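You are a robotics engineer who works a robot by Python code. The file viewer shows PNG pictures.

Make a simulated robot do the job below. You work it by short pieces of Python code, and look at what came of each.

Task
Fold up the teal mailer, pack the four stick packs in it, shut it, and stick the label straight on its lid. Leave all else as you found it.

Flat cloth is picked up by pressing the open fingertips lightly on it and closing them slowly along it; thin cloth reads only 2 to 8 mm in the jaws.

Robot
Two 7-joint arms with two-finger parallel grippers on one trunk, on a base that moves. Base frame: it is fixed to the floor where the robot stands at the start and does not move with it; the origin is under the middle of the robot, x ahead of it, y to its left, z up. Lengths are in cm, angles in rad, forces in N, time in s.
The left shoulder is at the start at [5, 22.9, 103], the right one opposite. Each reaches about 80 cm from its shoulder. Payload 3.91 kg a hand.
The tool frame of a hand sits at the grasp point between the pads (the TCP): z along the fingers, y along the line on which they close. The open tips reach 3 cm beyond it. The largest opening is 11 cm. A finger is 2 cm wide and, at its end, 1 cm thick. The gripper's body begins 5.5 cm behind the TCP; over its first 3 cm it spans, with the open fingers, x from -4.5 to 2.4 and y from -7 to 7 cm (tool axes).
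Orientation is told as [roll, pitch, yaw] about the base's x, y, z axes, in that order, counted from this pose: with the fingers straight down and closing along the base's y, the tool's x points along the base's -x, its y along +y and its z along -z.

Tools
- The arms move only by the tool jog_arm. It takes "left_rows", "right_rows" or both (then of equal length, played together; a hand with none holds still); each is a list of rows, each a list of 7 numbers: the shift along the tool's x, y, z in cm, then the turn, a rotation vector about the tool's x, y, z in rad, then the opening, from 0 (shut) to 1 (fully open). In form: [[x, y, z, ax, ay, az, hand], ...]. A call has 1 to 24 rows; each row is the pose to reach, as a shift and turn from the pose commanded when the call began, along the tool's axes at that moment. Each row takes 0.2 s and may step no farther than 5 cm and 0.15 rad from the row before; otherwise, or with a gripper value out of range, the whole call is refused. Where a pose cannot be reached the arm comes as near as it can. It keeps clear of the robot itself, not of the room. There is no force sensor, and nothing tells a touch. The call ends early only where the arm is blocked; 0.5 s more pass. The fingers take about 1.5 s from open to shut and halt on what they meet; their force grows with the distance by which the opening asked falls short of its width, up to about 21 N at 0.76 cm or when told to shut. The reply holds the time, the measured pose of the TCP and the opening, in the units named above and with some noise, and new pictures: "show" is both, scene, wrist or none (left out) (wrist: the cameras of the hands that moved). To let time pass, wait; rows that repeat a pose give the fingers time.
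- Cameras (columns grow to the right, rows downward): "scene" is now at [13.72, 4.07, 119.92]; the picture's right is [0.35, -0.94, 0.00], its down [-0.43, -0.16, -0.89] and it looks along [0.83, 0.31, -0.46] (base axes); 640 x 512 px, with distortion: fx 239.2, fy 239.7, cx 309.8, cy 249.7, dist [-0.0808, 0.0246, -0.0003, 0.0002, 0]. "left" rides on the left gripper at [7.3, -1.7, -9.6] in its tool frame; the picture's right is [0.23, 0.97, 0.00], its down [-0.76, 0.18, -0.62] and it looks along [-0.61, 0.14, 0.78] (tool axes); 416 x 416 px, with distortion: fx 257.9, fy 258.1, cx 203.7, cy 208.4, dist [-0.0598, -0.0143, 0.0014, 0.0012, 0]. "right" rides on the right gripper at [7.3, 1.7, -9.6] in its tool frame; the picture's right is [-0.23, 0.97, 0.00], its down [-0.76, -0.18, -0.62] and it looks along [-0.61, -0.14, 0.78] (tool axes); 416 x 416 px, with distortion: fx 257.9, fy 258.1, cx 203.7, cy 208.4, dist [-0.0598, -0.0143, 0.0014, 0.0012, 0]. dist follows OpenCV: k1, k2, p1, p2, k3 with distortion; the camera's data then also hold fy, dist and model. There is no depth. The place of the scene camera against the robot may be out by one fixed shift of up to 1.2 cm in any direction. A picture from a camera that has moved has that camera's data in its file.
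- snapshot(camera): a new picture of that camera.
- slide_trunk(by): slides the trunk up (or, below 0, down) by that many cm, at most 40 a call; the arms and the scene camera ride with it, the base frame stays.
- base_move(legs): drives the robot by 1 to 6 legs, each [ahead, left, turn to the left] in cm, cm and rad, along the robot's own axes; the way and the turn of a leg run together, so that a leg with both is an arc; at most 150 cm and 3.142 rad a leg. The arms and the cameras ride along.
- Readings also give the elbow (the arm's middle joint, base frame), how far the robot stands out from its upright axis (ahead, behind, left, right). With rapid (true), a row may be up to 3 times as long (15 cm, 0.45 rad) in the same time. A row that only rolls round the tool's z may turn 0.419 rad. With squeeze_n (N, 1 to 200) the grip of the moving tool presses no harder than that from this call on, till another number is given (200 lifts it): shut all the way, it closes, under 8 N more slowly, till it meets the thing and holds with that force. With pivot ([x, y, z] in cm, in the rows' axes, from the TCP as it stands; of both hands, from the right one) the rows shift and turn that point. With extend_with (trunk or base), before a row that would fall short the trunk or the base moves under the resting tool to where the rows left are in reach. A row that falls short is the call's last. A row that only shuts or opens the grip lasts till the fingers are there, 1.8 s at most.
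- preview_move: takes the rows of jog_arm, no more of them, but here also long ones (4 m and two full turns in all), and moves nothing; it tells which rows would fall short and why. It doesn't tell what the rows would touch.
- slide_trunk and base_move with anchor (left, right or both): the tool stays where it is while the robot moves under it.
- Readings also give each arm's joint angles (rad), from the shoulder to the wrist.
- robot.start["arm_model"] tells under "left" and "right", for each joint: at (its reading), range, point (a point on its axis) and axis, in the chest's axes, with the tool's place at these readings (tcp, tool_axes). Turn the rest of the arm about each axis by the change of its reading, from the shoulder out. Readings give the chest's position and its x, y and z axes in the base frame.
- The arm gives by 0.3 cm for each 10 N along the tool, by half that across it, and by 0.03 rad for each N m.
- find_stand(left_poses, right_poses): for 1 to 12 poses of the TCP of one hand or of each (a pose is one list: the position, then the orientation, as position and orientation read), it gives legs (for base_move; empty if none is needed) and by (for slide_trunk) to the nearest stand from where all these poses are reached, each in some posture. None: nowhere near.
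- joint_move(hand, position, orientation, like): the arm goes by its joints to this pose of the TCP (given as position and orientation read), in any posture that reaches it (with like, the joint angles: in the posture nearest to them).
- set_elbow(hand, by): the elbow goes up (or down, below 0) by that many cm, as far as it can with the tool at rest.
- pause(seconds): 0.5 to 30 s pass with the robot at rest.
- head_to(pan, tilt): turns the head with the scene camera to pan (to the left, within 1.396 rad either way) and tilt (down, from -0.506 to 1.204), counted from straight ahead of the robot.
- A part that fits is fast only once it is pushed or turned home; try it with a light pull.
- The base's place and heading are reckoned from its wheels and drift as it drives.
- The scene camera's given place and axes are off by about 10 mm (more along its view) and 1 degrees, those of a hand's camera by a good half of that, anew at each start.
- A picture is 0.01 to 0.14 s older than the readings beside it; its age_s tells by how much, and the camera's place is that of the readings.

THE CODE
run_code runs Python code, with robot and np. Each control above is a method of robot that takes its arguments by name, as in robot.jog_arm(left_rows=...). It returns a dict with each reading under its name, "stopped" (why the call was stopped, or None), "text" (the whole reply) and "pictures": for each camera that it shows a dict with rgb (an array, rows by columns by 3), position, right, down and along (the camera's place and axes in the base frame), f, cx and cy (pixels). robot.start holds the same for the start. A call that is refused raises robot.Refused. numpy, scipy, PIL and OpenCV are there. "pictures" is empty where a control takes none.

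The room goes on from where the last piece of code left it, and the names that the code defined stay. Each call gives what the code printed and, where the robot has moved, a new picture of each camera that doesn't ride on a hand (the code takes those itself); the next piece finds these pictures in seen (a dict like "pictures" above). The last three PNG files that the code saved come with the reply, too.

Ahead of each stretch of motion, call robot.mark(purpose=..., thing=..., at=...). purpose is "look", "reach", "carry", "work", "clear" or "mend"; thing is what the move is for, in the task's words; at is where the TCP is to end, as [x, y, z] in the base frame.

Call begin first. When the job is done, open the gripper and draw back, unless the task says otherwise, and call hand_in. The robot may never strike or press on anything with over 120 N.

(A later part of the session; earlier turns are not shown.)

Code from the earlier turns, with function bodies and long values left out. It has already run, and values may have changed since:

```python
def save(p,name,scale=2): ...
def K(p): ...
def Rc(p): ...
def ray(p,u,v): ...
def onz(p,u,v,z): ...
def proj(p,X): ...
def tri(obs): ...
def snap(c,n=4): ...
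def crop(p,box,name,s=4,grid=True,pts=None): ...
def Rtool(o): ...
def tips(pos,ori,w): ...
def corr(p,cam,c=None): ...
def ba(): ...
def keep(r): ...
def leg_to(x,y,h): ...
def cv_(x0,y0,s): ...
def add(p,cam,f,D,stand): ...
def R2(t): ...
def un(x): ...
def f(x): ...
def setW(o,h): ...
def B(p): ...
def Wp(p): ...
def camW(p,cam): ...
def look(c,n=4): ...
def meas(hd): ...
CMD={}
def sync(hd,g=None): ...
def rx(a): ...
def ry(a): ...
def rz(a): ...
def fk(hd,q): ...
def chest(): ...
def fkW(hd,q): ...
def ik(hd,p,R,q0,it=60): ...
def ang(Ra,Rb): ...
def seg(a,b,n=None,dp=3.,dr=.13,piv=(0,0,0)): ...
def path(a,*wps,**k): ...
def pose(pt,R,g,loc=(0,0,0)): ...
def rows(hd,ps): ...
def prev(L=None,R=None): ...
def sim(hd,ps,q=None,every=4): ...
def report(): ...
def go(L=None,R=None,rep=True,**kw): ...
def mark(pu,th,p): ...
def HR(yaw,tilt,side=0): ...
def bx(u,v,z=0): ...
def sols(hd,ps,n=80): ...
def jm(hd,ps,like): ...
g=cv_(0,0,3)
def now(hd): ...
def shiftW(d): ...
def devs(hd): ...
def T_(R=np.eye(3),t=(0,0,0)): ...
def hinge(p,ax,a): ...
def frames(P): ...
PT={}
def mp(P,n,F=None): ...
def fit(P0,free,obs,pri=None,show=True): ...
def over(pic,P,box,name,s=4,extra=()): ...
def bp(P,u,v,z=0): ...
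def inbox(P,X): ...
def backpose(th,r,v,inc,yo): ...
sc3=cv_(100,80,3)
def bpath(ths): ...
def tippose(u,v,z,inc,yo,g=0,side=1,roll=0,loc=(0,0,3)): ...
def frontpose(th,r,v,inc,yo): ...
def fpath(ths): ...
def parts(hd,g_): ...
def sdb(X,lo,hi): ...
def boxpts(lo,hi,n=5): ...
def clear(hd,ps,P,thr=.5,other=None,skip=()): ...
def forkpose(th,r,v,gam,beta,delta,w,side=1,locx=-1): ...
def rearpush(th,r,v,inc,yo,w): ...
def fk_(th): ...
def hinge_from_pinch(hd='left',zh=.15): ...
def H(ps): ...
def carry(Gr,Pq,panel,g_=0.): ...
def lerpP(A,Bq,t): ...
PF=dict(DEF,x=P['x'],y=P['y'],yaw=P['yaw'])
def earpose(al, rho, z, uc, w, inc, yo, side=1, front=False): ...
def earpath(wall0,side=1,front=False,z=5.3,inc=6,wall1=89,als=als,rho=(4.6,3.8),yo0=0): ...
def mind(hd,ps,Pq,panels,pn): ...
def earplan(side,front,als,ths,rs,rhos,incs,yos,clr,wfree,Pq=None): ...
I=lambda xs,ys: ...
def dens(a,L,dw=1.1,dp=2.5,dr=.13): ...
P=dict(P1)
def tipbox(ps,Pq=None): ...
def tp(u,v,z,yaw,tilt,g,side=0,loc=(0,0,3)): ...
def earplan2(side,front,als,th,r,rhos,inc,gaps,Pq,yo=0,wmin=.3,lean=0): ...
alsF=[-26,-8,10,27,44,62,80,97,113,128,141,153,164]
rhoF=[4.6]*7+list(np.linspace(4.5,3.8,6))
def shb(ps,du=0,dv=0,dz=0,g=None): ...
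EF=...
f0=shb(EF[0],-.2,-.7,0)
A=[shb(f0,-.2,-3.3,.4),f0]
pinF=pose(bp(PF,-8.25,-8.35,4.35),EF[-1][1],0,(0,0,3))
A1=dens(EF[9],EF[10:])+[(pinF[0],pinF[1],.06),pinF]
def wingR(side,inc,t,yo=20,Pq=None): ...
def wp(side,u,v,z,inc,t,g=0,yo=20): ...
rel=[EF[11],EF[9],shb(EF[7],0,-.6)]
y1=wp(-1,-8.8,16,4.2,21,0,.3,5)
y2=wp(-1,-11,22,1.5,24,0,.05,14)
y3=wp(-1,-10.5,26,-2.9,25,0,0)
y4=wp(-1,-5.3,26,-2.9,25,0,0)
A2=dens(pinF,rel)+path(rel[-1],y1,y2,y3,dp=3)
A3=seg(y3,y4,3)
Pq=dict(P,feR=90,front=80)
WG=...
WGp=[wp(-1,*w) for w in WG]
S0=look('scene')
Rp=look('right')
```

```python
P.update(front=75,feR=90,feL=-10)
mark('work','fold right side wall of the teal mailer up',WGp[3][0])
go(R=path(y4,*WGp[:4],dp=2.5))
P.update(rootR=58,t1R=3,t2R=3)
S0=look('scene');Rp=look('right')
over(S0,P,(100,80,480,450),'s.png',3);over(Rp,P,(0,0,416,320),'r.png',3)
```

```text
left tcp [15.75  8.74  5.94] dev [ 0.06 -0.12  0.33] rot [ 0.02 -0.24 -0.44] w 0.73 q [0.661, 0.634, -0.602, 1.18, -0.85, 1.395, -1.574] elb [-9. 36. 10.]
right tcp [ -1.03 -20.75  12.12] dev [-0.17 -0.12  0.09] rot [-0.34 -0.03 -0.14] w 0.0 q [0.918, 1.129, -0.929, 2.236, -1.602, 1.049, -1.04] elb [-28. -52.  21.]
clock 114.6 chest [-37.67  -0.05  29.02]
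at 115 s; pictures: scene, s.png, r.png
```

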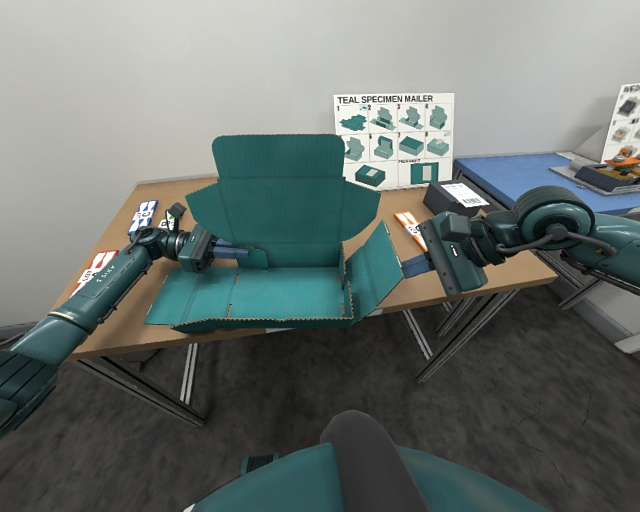

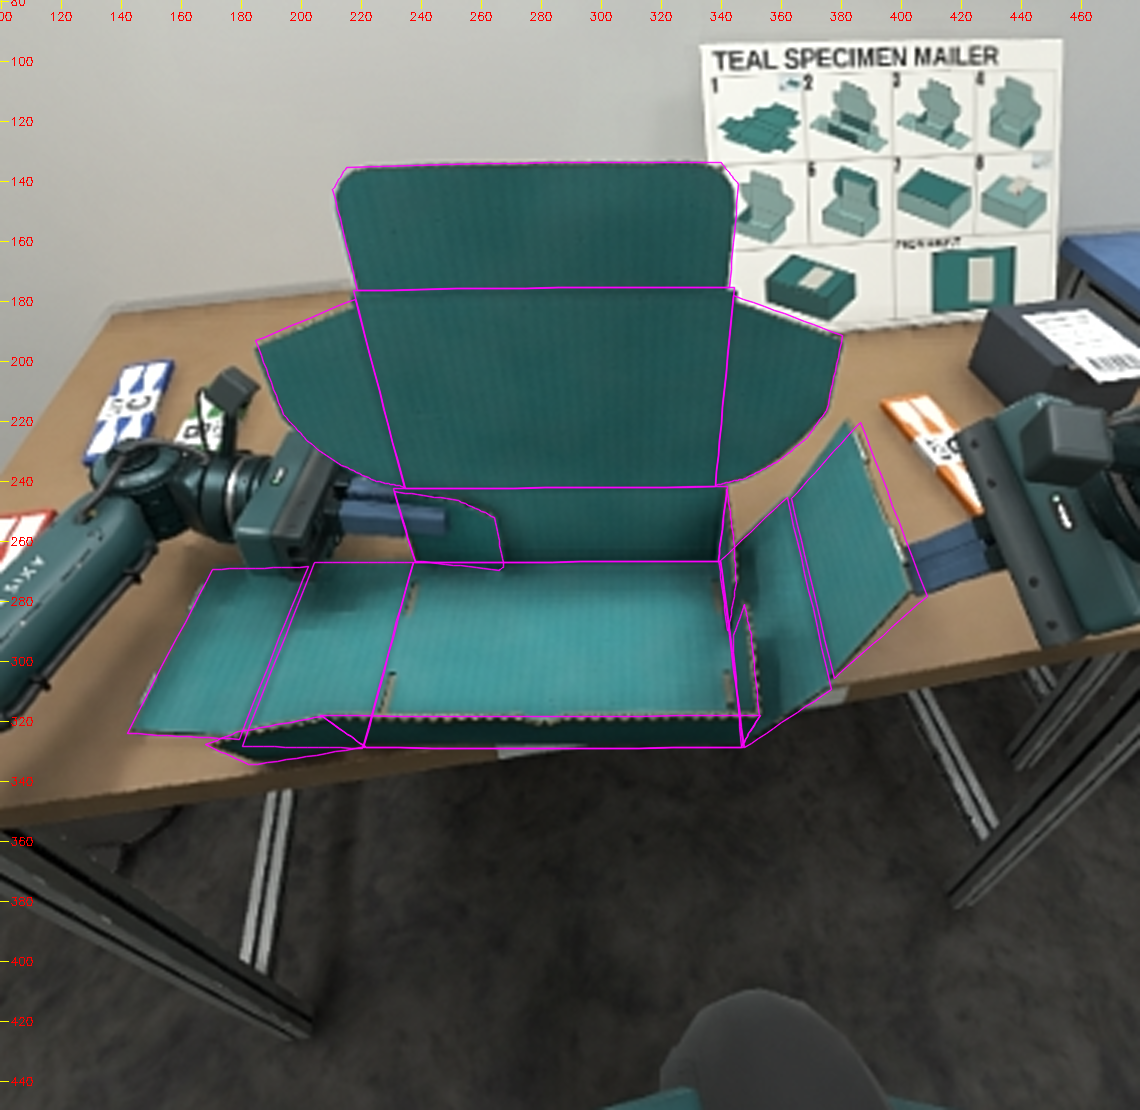

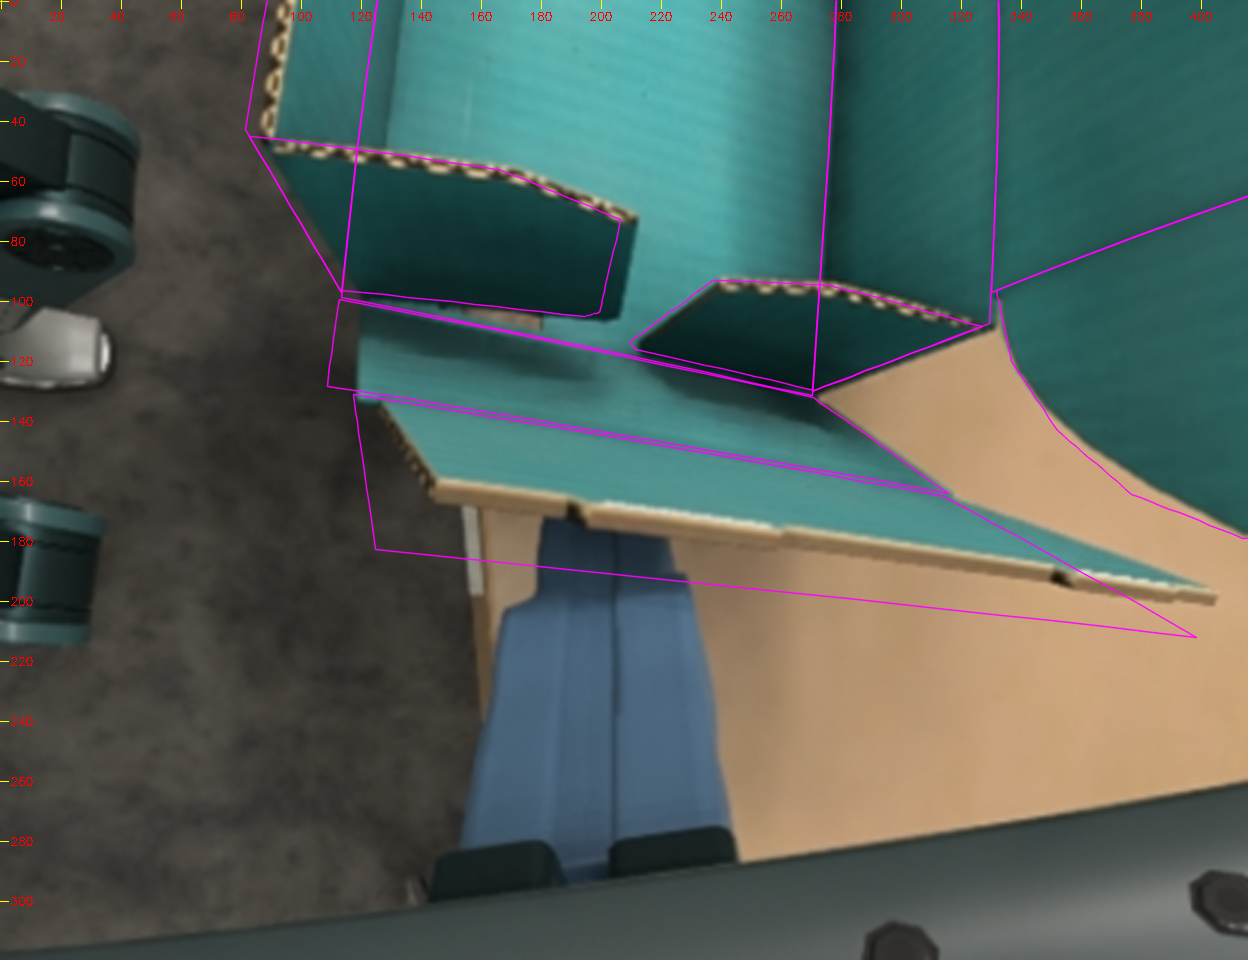

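```python
print({k:v for k,v in PT.items() if k.endswith('R')})
obs=[(Rp,g,{'wfR':(436,481),'wbR':(1215,592),'stpR':(358,400),'cfR':(360,300),'cbR':(815,397),'eAR':(636,216),'fwR':(268,150),'bwR':(997,328)}),(S0,sc3,{'wfR':(915,592),'wbR':(850,421),'wfL':(128,732),'wbL':(212,570),'fwR':(757,716)})]
Q=fit(P,['x','y','yaw','roll','rootR','t1R','t2R','front','feR','back'],obs,pri={'t1R':10,'t2R':10,'roll':1,'back':2})
over(Rp,Q,(0,0,416,320),'r.png',3)
```

```text
{'cfR': ('base', -7.8, -11.95), 'cbR': ('base', 7.8, -11.95), 'sfR': ('base', -4.1, -11.46), 'sbR': ('base', 4.05, -11.46), 'wfR': ('t2R', -7.1, -27.93), 'wbR': ('t2R', 7.1, -27.93), 'fwR': ('front', -15.41, -11.8), 'eAR': ('feR', -13.58, -19), 'eBR': ('feR', -14.9, -16.53), 'fe0R': ('feR', -8.1, -18.9), 'stpR': ('rootR', -7.85, -19.86), 'stbR': ('rootR', 7.85, -19.86), 'lhR': ('back', 15.45, -11.08), 'bwR': ('back', 15.45, -11.8), 'lfR': ('lid', 30.1, -10.86), 'dwR': ('dustR', 21.78, -17.75), 'dfR': ('dustR', 27.16, -17.8), 'beR': ('beR', 8.1, -18.9), 'bAR': ('beR', 13.55, -19), 'bBR': ('beR', 14.9, -16.53), 'tkR': ('tuck', 36.8, -10.4), 'tabfR': ('t2R', -4.1, -28.1), 'tabbR': ('t2R', 4.05, -28.1)}
{'x': '6.49±0.10', 'y': '-0.96±0.09', 'yaw': '-9.46±0.27', 'roll': '0.69±0.38', 'rootR': '57.32±1.20', 't1R': '6.33±7.72', 't2R': '7.96±8.37', 'front': '74.24±1.05', 'feR': '91.97±1.48', 'back': '89.15±1.32'}
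res [-1.   1.1  1.3  0.1 -1.1  0.2 -0.4  0.5  0.9 -0.3 -0.1 -0.  -0.5 -1.   0.1 -0.1 -1.5 -1.7 -1.4 -1.7 -0.8 -0.8 -0.7 -1.5  1.3 -1.7]
at 115 s; pictures: r.png
```

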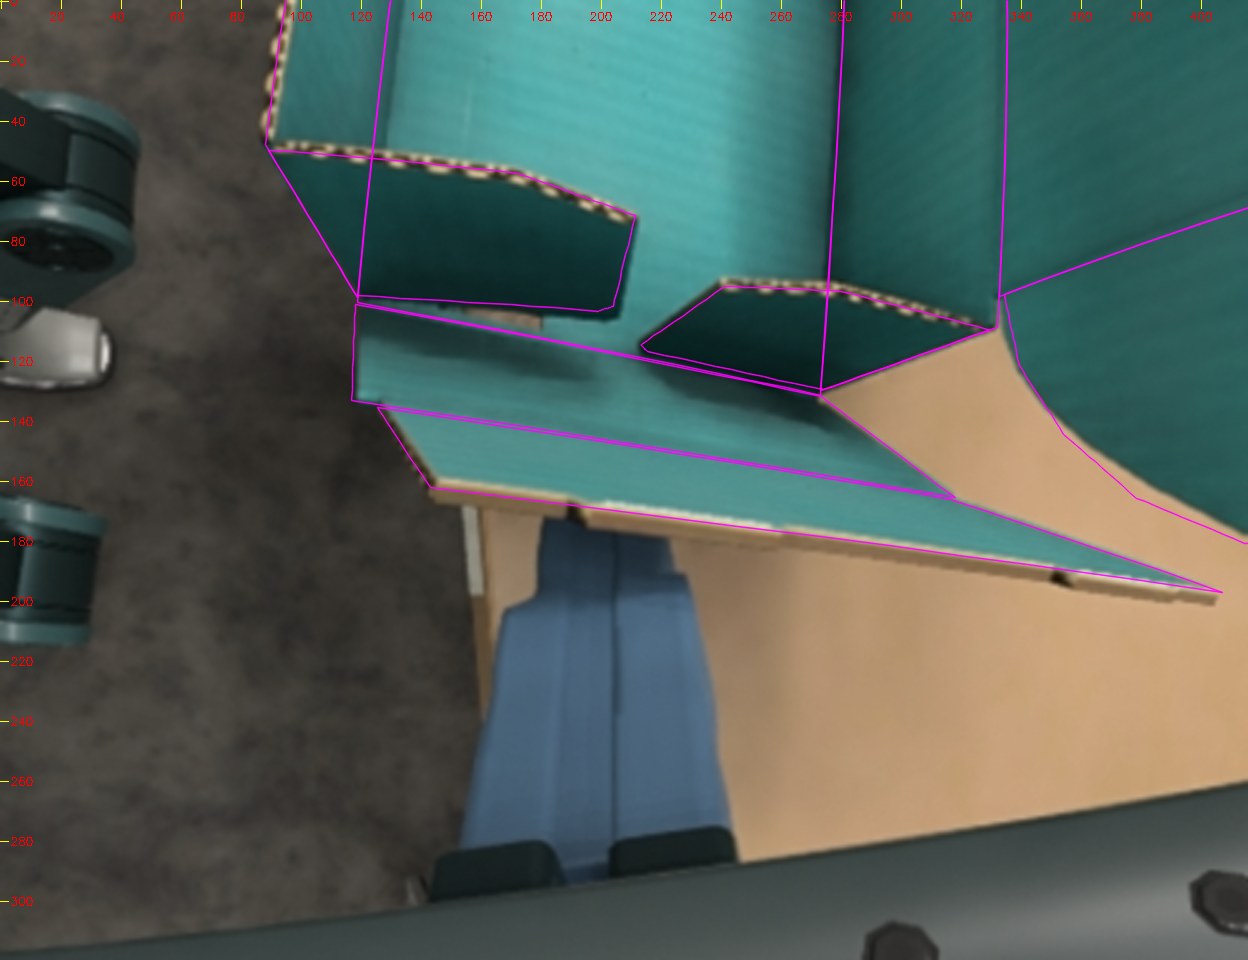

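```python
P.update(x=6.4,y=-.96,yaw=-9.6,rootR=57,t1R=7,t2R=7,front=74.5,feR=92)
PF.update(x=6.4,y=-.96,yaw=-9.6)
WG2=[(-2,16.6,8.7,52,.5),(-1.4,14.6,9.0,60,.64),(-.9,12.8,9.6,69,.78),(-.5,11.2,10.6,79,.9)]
W2=[wp(-1,*w) for w in WG2]
bad=0
for a,(ph,ta) in zip(W2,[(66,14),(78,14),(89,16),(90,32)]):
    c=clear('right',a,dict(P,rootR=ph,t1R=ta/2,t2R=ta/2),1.,other=CMD['left']);print(ph,ta,c);bad+=('body' in c or 'cam' in c or 'w' in c)
if not bad:
    mark('work','fold right side wall of the teal mailer up',W2[-1][0])
    go(R=path(CMD['right'],*W2,dp=2.))
    P.update(rootR=89,t1R=16,t2R=16)
    S0=look('scene');Rp=look('right')
    over(S0,P,(100,80,480,450),'s.png',3);over(Rp,P,(0,0,416,320),'r.png',3)
```

```text
66 14 tip+/t2R -0.1, fing+/t2R 0.7, tip-/t2R 0.3
78 14 tip+/t2R -0.1, fing+/t2R 0.7, tip-/t2R 0.3
89 16 tip+/t2R -0.2, fing+/t2R 0.9, tip-/t2R 0.5
90 32 tip+/t2R -0.2, tip-/t2R 0.3
left tcp [15.73  8.91  6.08] dev [0.05 0.05 0.47] rot [-0.15 -0.19 -0.21] w 0.78 q [0.663, 0.635, -0.599, 1.173, -0.848, 1.4, -1.576] elb [-10.  37.  10.]
right tcp [  3.43 -12.79  13.73] dev [-0.33 -0.37  0.18] rot [-0.62  0.41  0.01] w 0.0 q [1.361, 0.513, -1.213, 1.88, -1.691, 1.688, -1.627] elb [-12. -41.  24.]
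clock 117.3 chest [-37.69  -0.04  29.02]
at 117 s; pictures: scene, s.png, r.png
```

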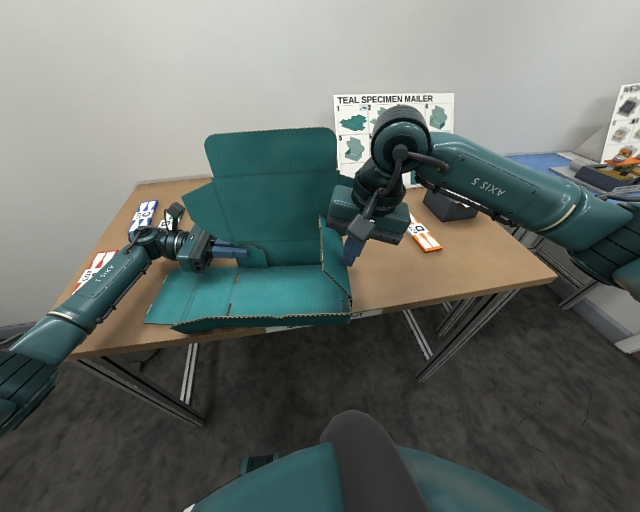

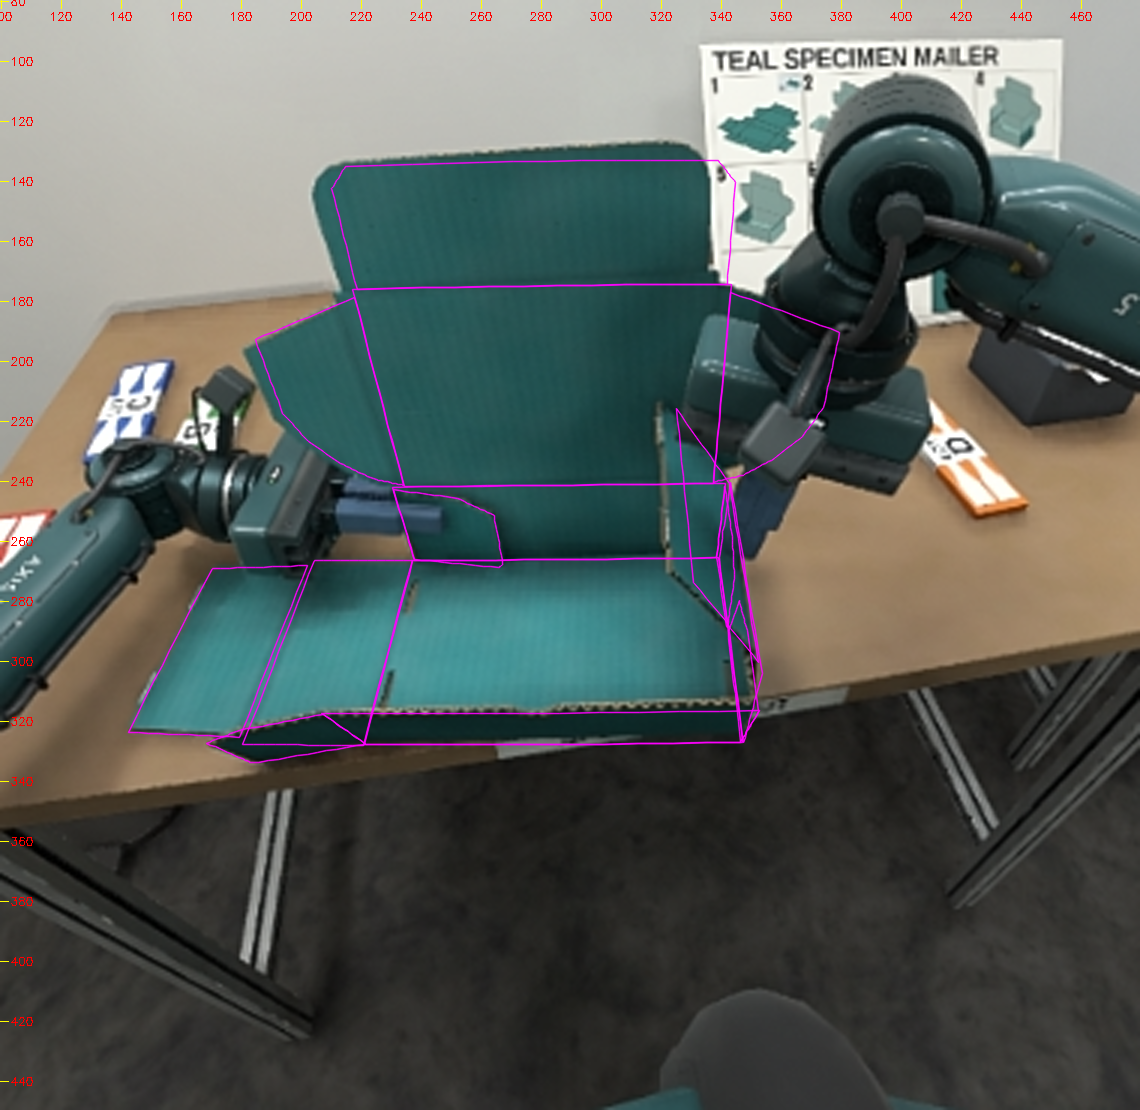

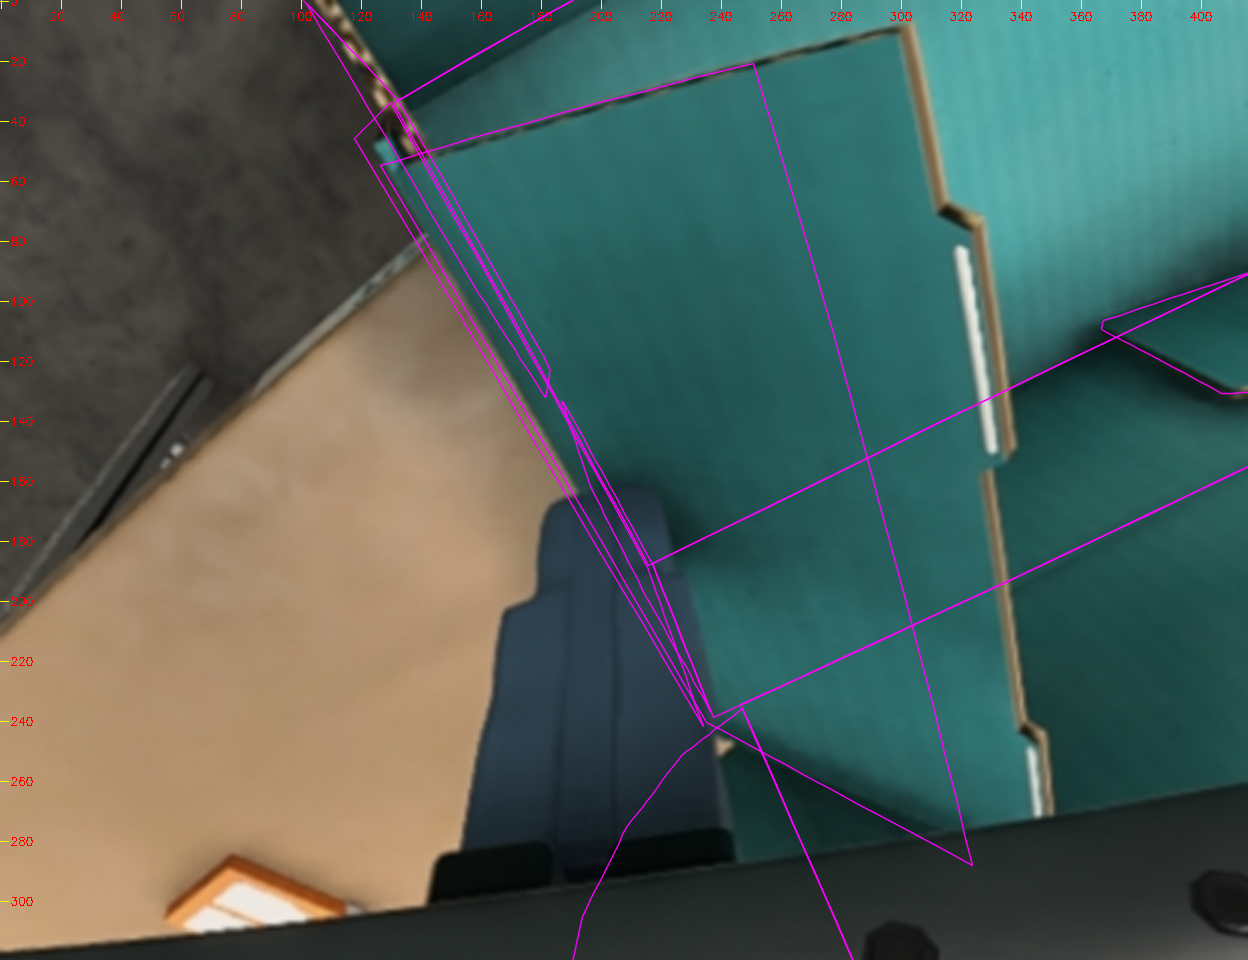

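```python
Lp=look('left')
obs=[(Rp,g,{'wfR':(905,28),'tabfR':(992,332),'stpR':(380,146),'cfR':(412,108)}),(S0,sc3,{'wfR':(670,572),'wbR':(660,403),'dfL':(244,349),'lfR':(718,271),'lfL':(336,294),'fwR':(748,700),'cfR':(740,733),'cfL':(363,743),'cbL':(414,561)})]
Q=fit(P,['x','y','z','yaw','roll','rootR','t1R','t2R','front','back'],obs,pri={'t1R':15,'t2R':15,'roll':4,'back':2,'z':.5})
over(Rp,Q,(0,0,416,320),'r.png',3);over(S0,Q,(100,80,480,450),'s.png',3);crop(S0,(290,200,390,340),'c.png',8);devs('right');devs('left')
```

```text
{'x': '6.70±0.07', 'y': '-0.80±0.08', 'z': '0.50±0.11', 'yaw': '-9.93±0.34', 'roll': '-2.78±0.46', 'rootR': '87.13±1.06', 't1R': '19.62±10.23', 't2R': '18.79±11.19', 'front': '74.28±1.27', 'back': '89.30±0.87'}
res [ 0.6 -0.3 -1.5  1.9 -0.1 -0.4 -1.   0.1 -0.7  1.1 -0.7 -0.  -0.1 -0.8 -3.1  0.7  0.2  0.2  0.4 -0.  -0.2 -0.1  0.1 -0.2 -0.4 -0.2]
right dev read [-0.33 -0.37  0.18] cam [-0.36 -0.29  0.17] fk [-0.2  -0.31  0.18]
left dev read [0.05 0.05 0.47] cam [0.13 0.13 0.35] fk [ 0.13 -0.04  0.35]
at 117 s; pictures: r.png, s.png, c.png
```

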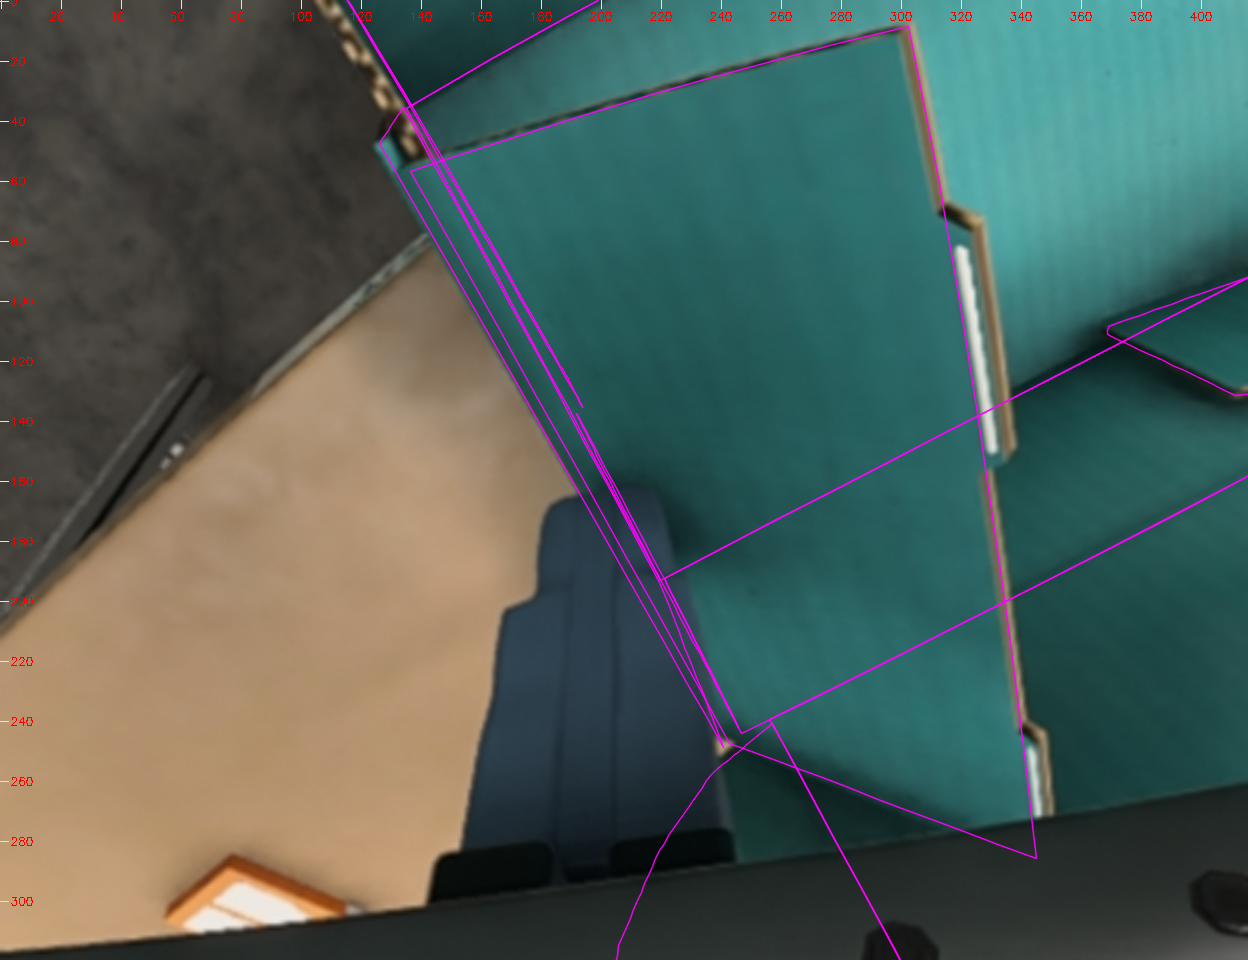

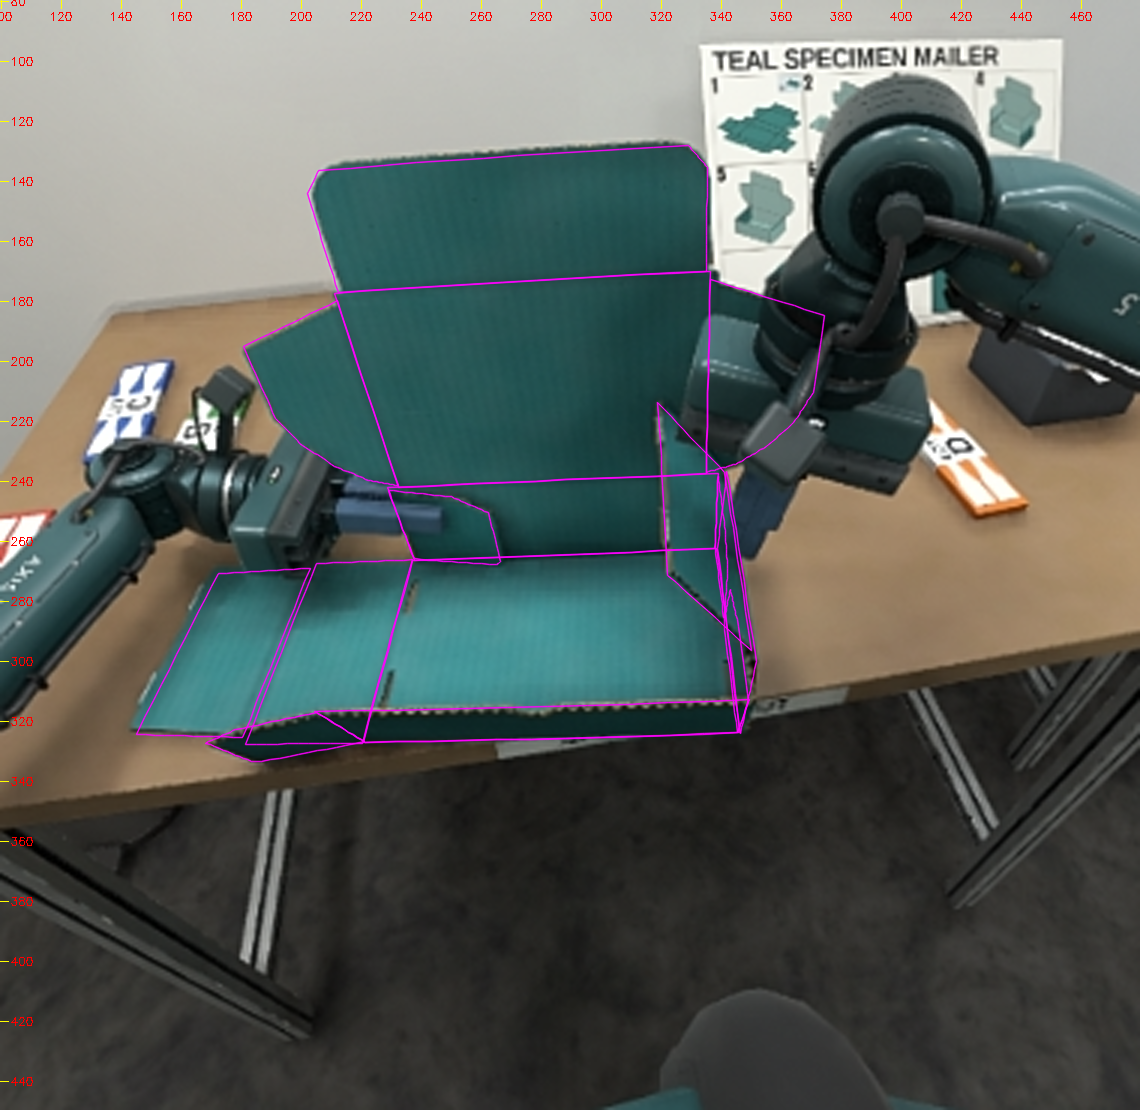

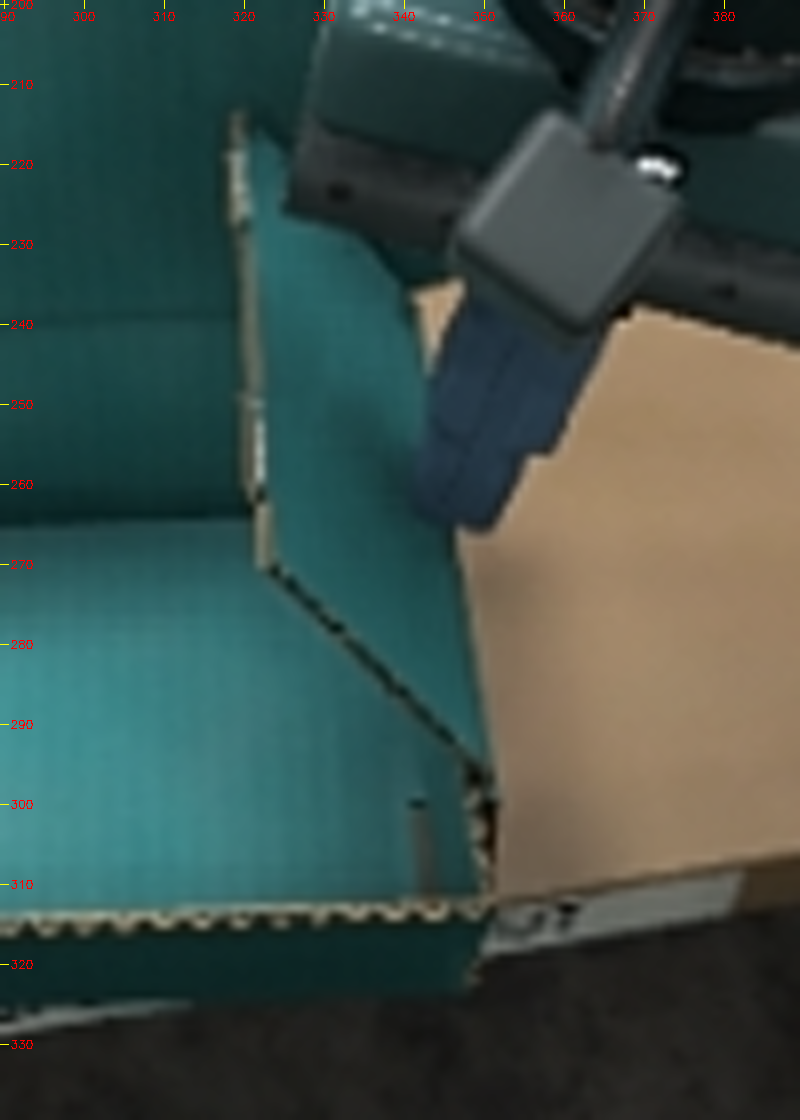

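```python
P.update(x=6.55,y=-.88,yaw=-9.8,rootR=88,t1R=19,t2R=19);PF.update(x=6.55,y=-.88,yaw=-9.8)
def rollplan(side,taus,ss,gaps,Pq,u=-.3,roll=0,z=.25,incs=90,wmax=11,t1f=.5,root=89):
    S='L' if side>0 else 'R';n=len(taus);bc=lambda x:np.broadcast_to(x,(n,));out=[];Ps=[]
    for ta,s,gp,ro,z_,inc,wm,u_,rt in zip(taus,bc(ss),bc(gaps),bc(roll),bc(z),bc(incs),bc(wmax),bc(u),bc(root)):
        q_=dict(Pq,roll=ro,z=z_,**{'root'+S:rt,'t1'+S:ta*t1f,'t2'+S:ta*(1-t1f)});F=frames(q_);M=F['t2'+S]
        X=(M@[u_,side*(20.25+s),-.2,1])[:3];N=M[:3,2]
        R=HR(Pq['yaw'],0,-side*(90-inc))
        cen=X-N*(abs(N@R[:,0])*.9+abs(N@R[:,1])*.45)
        Xw=(F['root'+S]@[u_,side*17,-.15-gp,1])[:3];Nw=F['root'+S][:3,2];d=side*R[:,1]
        w=min(wm,max(0,((Xw-cen)@Nw)/(d@Nw)-.5))
        out.append(pose(cen+d*(w/2+.5),R,w/11,(0,0,3)));Ps.append(q_)
    return out,Ps
RL,RP=rollplan(-1,[48,62,76,90,102,114],[4.2,4.5,4.6,4.6,4.6,4.6],[1,1,1,.9,.6,.4],P,roll=[-2.5,-2,-1,0,0,0],z=[.65,.55,.4,.25,.25,.25],incs=[85,89,90,90,90,90],wmax=[1.2,2.8,4.3,6,6,6])
print(tipbox(CMD['right']))
for e,q_ in zip(RL,RP): print(q_['t1R']*2,tipbox(e).round(2),'w %.1f'%(e[2]*11),clear('right',e,q_,.7,other=CMD['left']))
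print((HR(0,0,10)@[0,0,1]).round(2))
```

```text
[ -0.6  -11.31  10.4 ]
48.0 [-0.3  -9.69 12.14] w 1.2 tip+/t2R 0.0
62.0 [-0.3  -9.56 11.28] w 2.8 tip+/t2R 0.1
76.0 [-0.3  -9.83  9.92] w 4.3 tip+/t2R 0.0
90.0 [ -0.3  -10.37   8.39] w 5.6 tip+/t2R 0.0
102.0 [ -0.3  -10.2    7.45] w 5.4 tip-/rootR 0.5, tip+/t2R 0.0
114.0 [ -0.3  -10.17   6.54] w 5.0 tip-/rootR 0.3, tip+/t2R -0.0
[ 0.    0.17 -0.98]
at 117 s; pictures: none, as the robot has not moved
```

```python
mark('work','roll right inner wall of the teal mailer over the ears',RL[-1][0])
go(R=dens(CMD['right'],RL[:4],dp=1.6))
devs('right')
P.update(rootR=89,t1R=45,t2R=45)
S0=look('scene');Rp=look('right')
over(S0,P,(100,80,480,450),'s.png',3);over(Rp,P,(0,0,416,320),'r.png',3);crop(S0,(290,230,390,340),'c.png',8)
```

```text
left tcp [15.57  8.74  5.88] dev [-0.12 -0.13  0.27] rot [ 0.31 -0.24 -0.5 ] w 0.77 q [0.665, 0.634, -0.606, 1.18, -0.855, 1.396, -1.571] elb [-10.  36.  10.]
right tcp [  4.49 -10.96  12.04] dev [-0.    0.09  0.45] rot [ 0.44 -0.13  0.24] w 5.69 q [1.487, 0.386, -1.407, 1.726, -1.627, 1.705, -1.805] elb [ -9. -38.  27.]
clock 119.3 chest [-37.67   0.    28.97]
right dev read [-0.    0.09  0.45] cam [-0.13  0.08  0.43] fk [ 0.08 -0.03  0.4 ]
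at 119 s; pictures: scene, s.png, r.png, c.png
```

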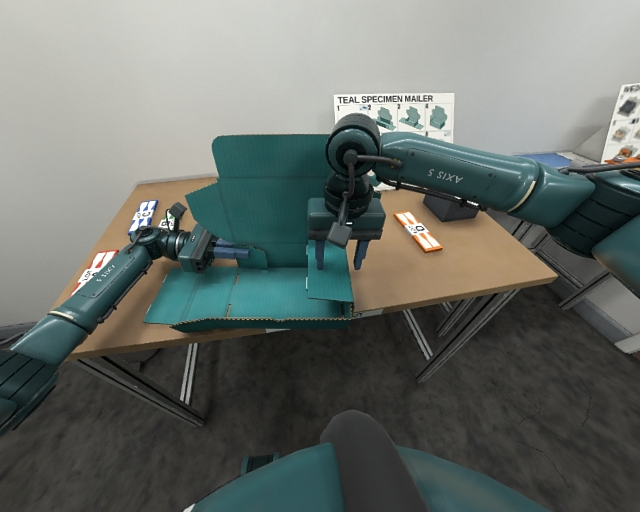

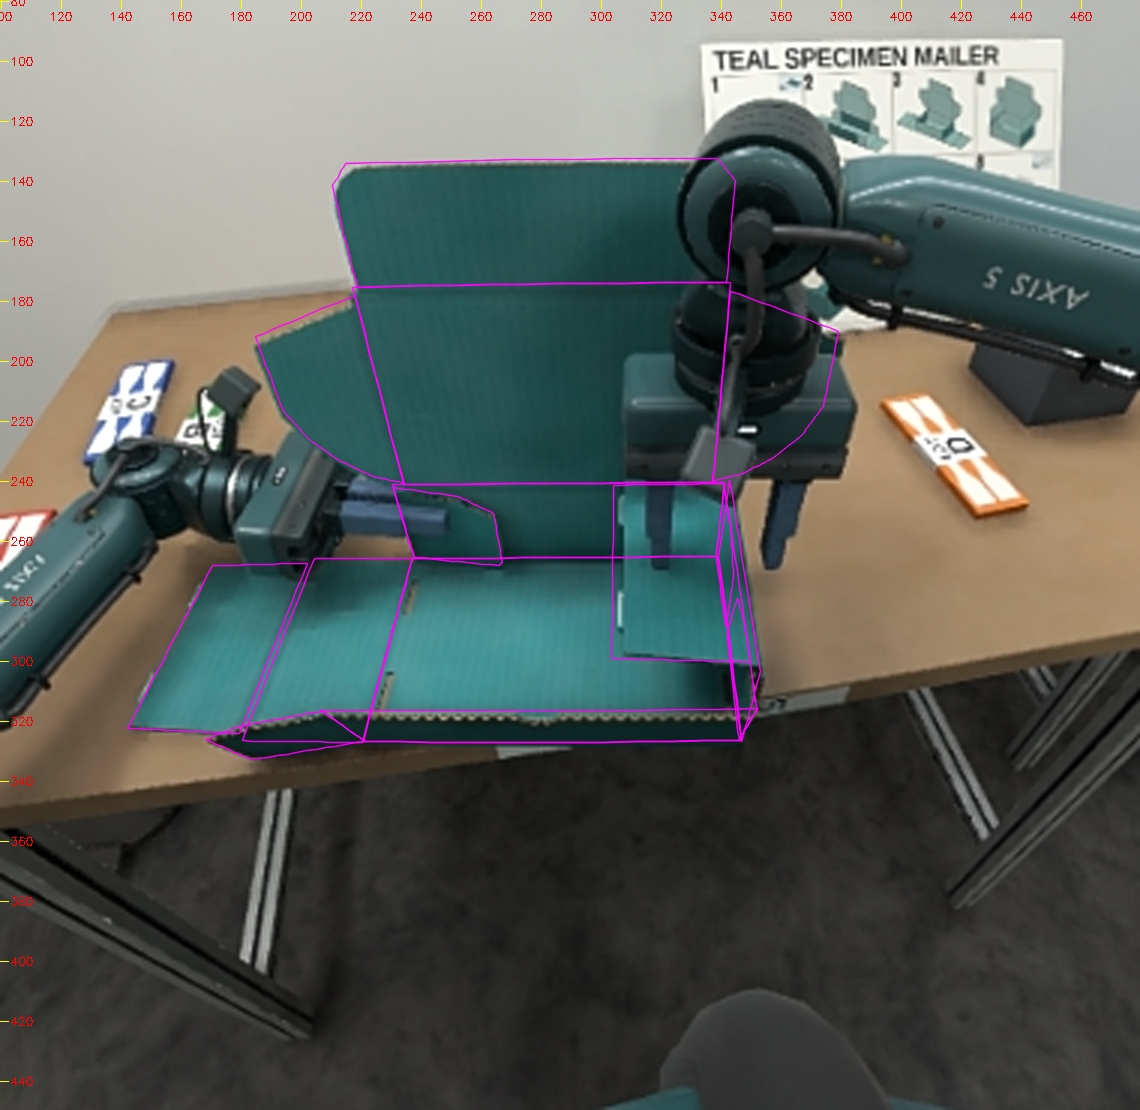

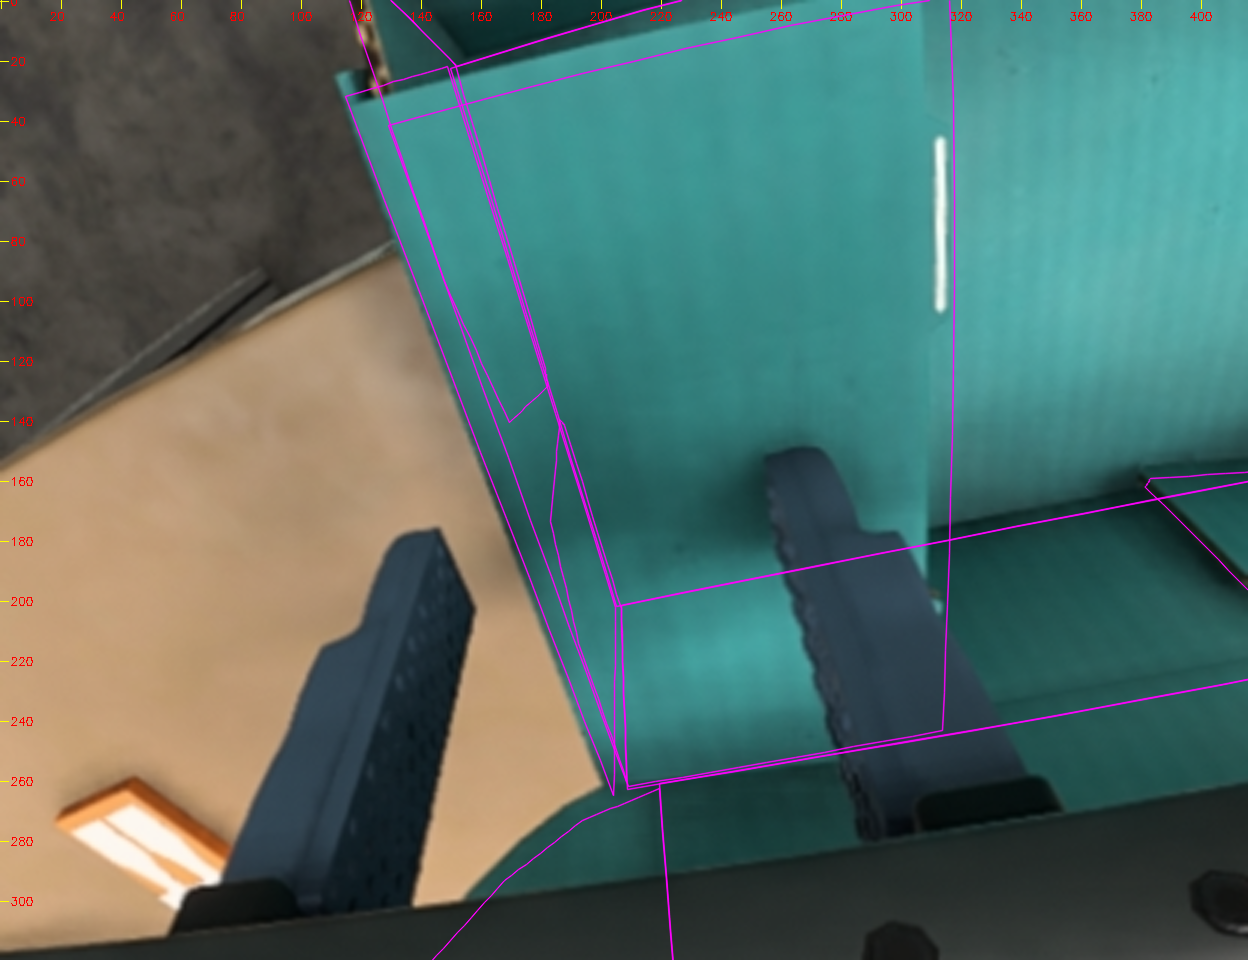

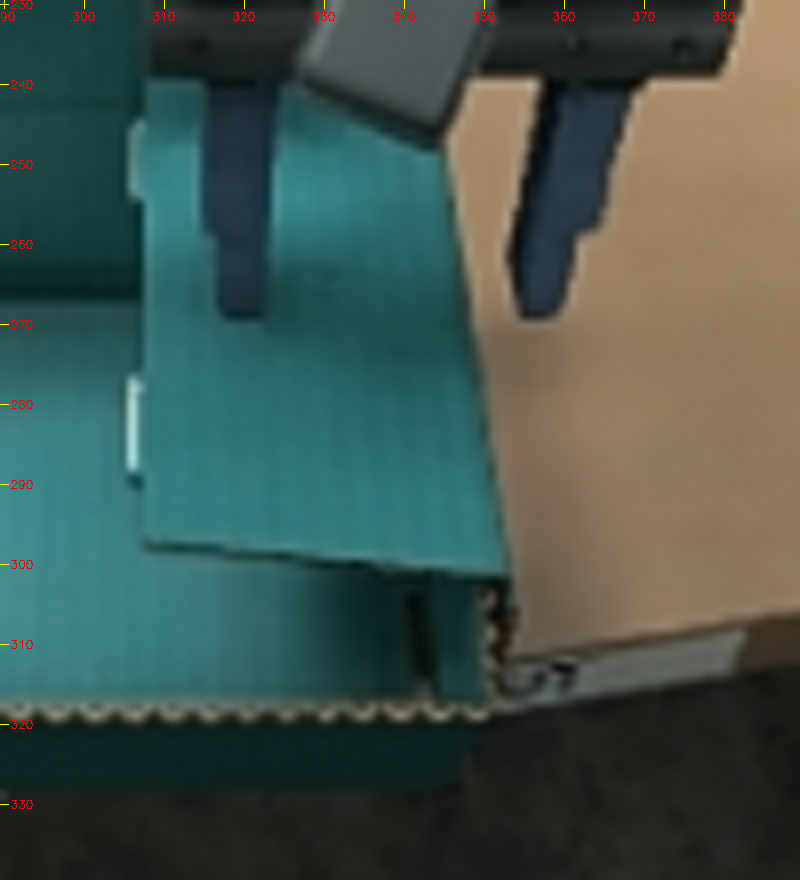

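```python
Sa=S0
go(R=dens(CMD['right'],RL[4:5],dp=.6))
devs('right')
P.update(rootR=89,t1R=48,t2R=48)
S0=look('scene');Rp=look('right')
over(Rp,P,(0,0,416,320),'r.png',3);crop(S0,(290,230,390,340),'c.png',8)
```

```text
left tcp [15.54  8.7   5.88] dev [-0.15 -0.16  0.27] rot [ 0.2  -0.18 -0.61] w 0.77 q [0.663, 0.634, -0.604, 1.18, -0.853, 1.396, -1.573] elb [-10.  36.  10.]
right tcp [  4.43 -10.77  11.38] dev [-0.09  0.11  0.73] rot [ 0.66 -0.23 -0.11] w 5.39 q [1.475, 0.386, -1.414, 1.726, -1.637, 1.691, -1.799] elb [ -9. -38.  26.]
clock 120.1 chest [-37.7   -0.01  28.97]
right dev read [-0.09  0.11  0.73] cam [-0.07 -0.07  0.72] fk [ 0.03 -0.09  0.67]
at 120 s; pictures: scene, r.png, c.png
```

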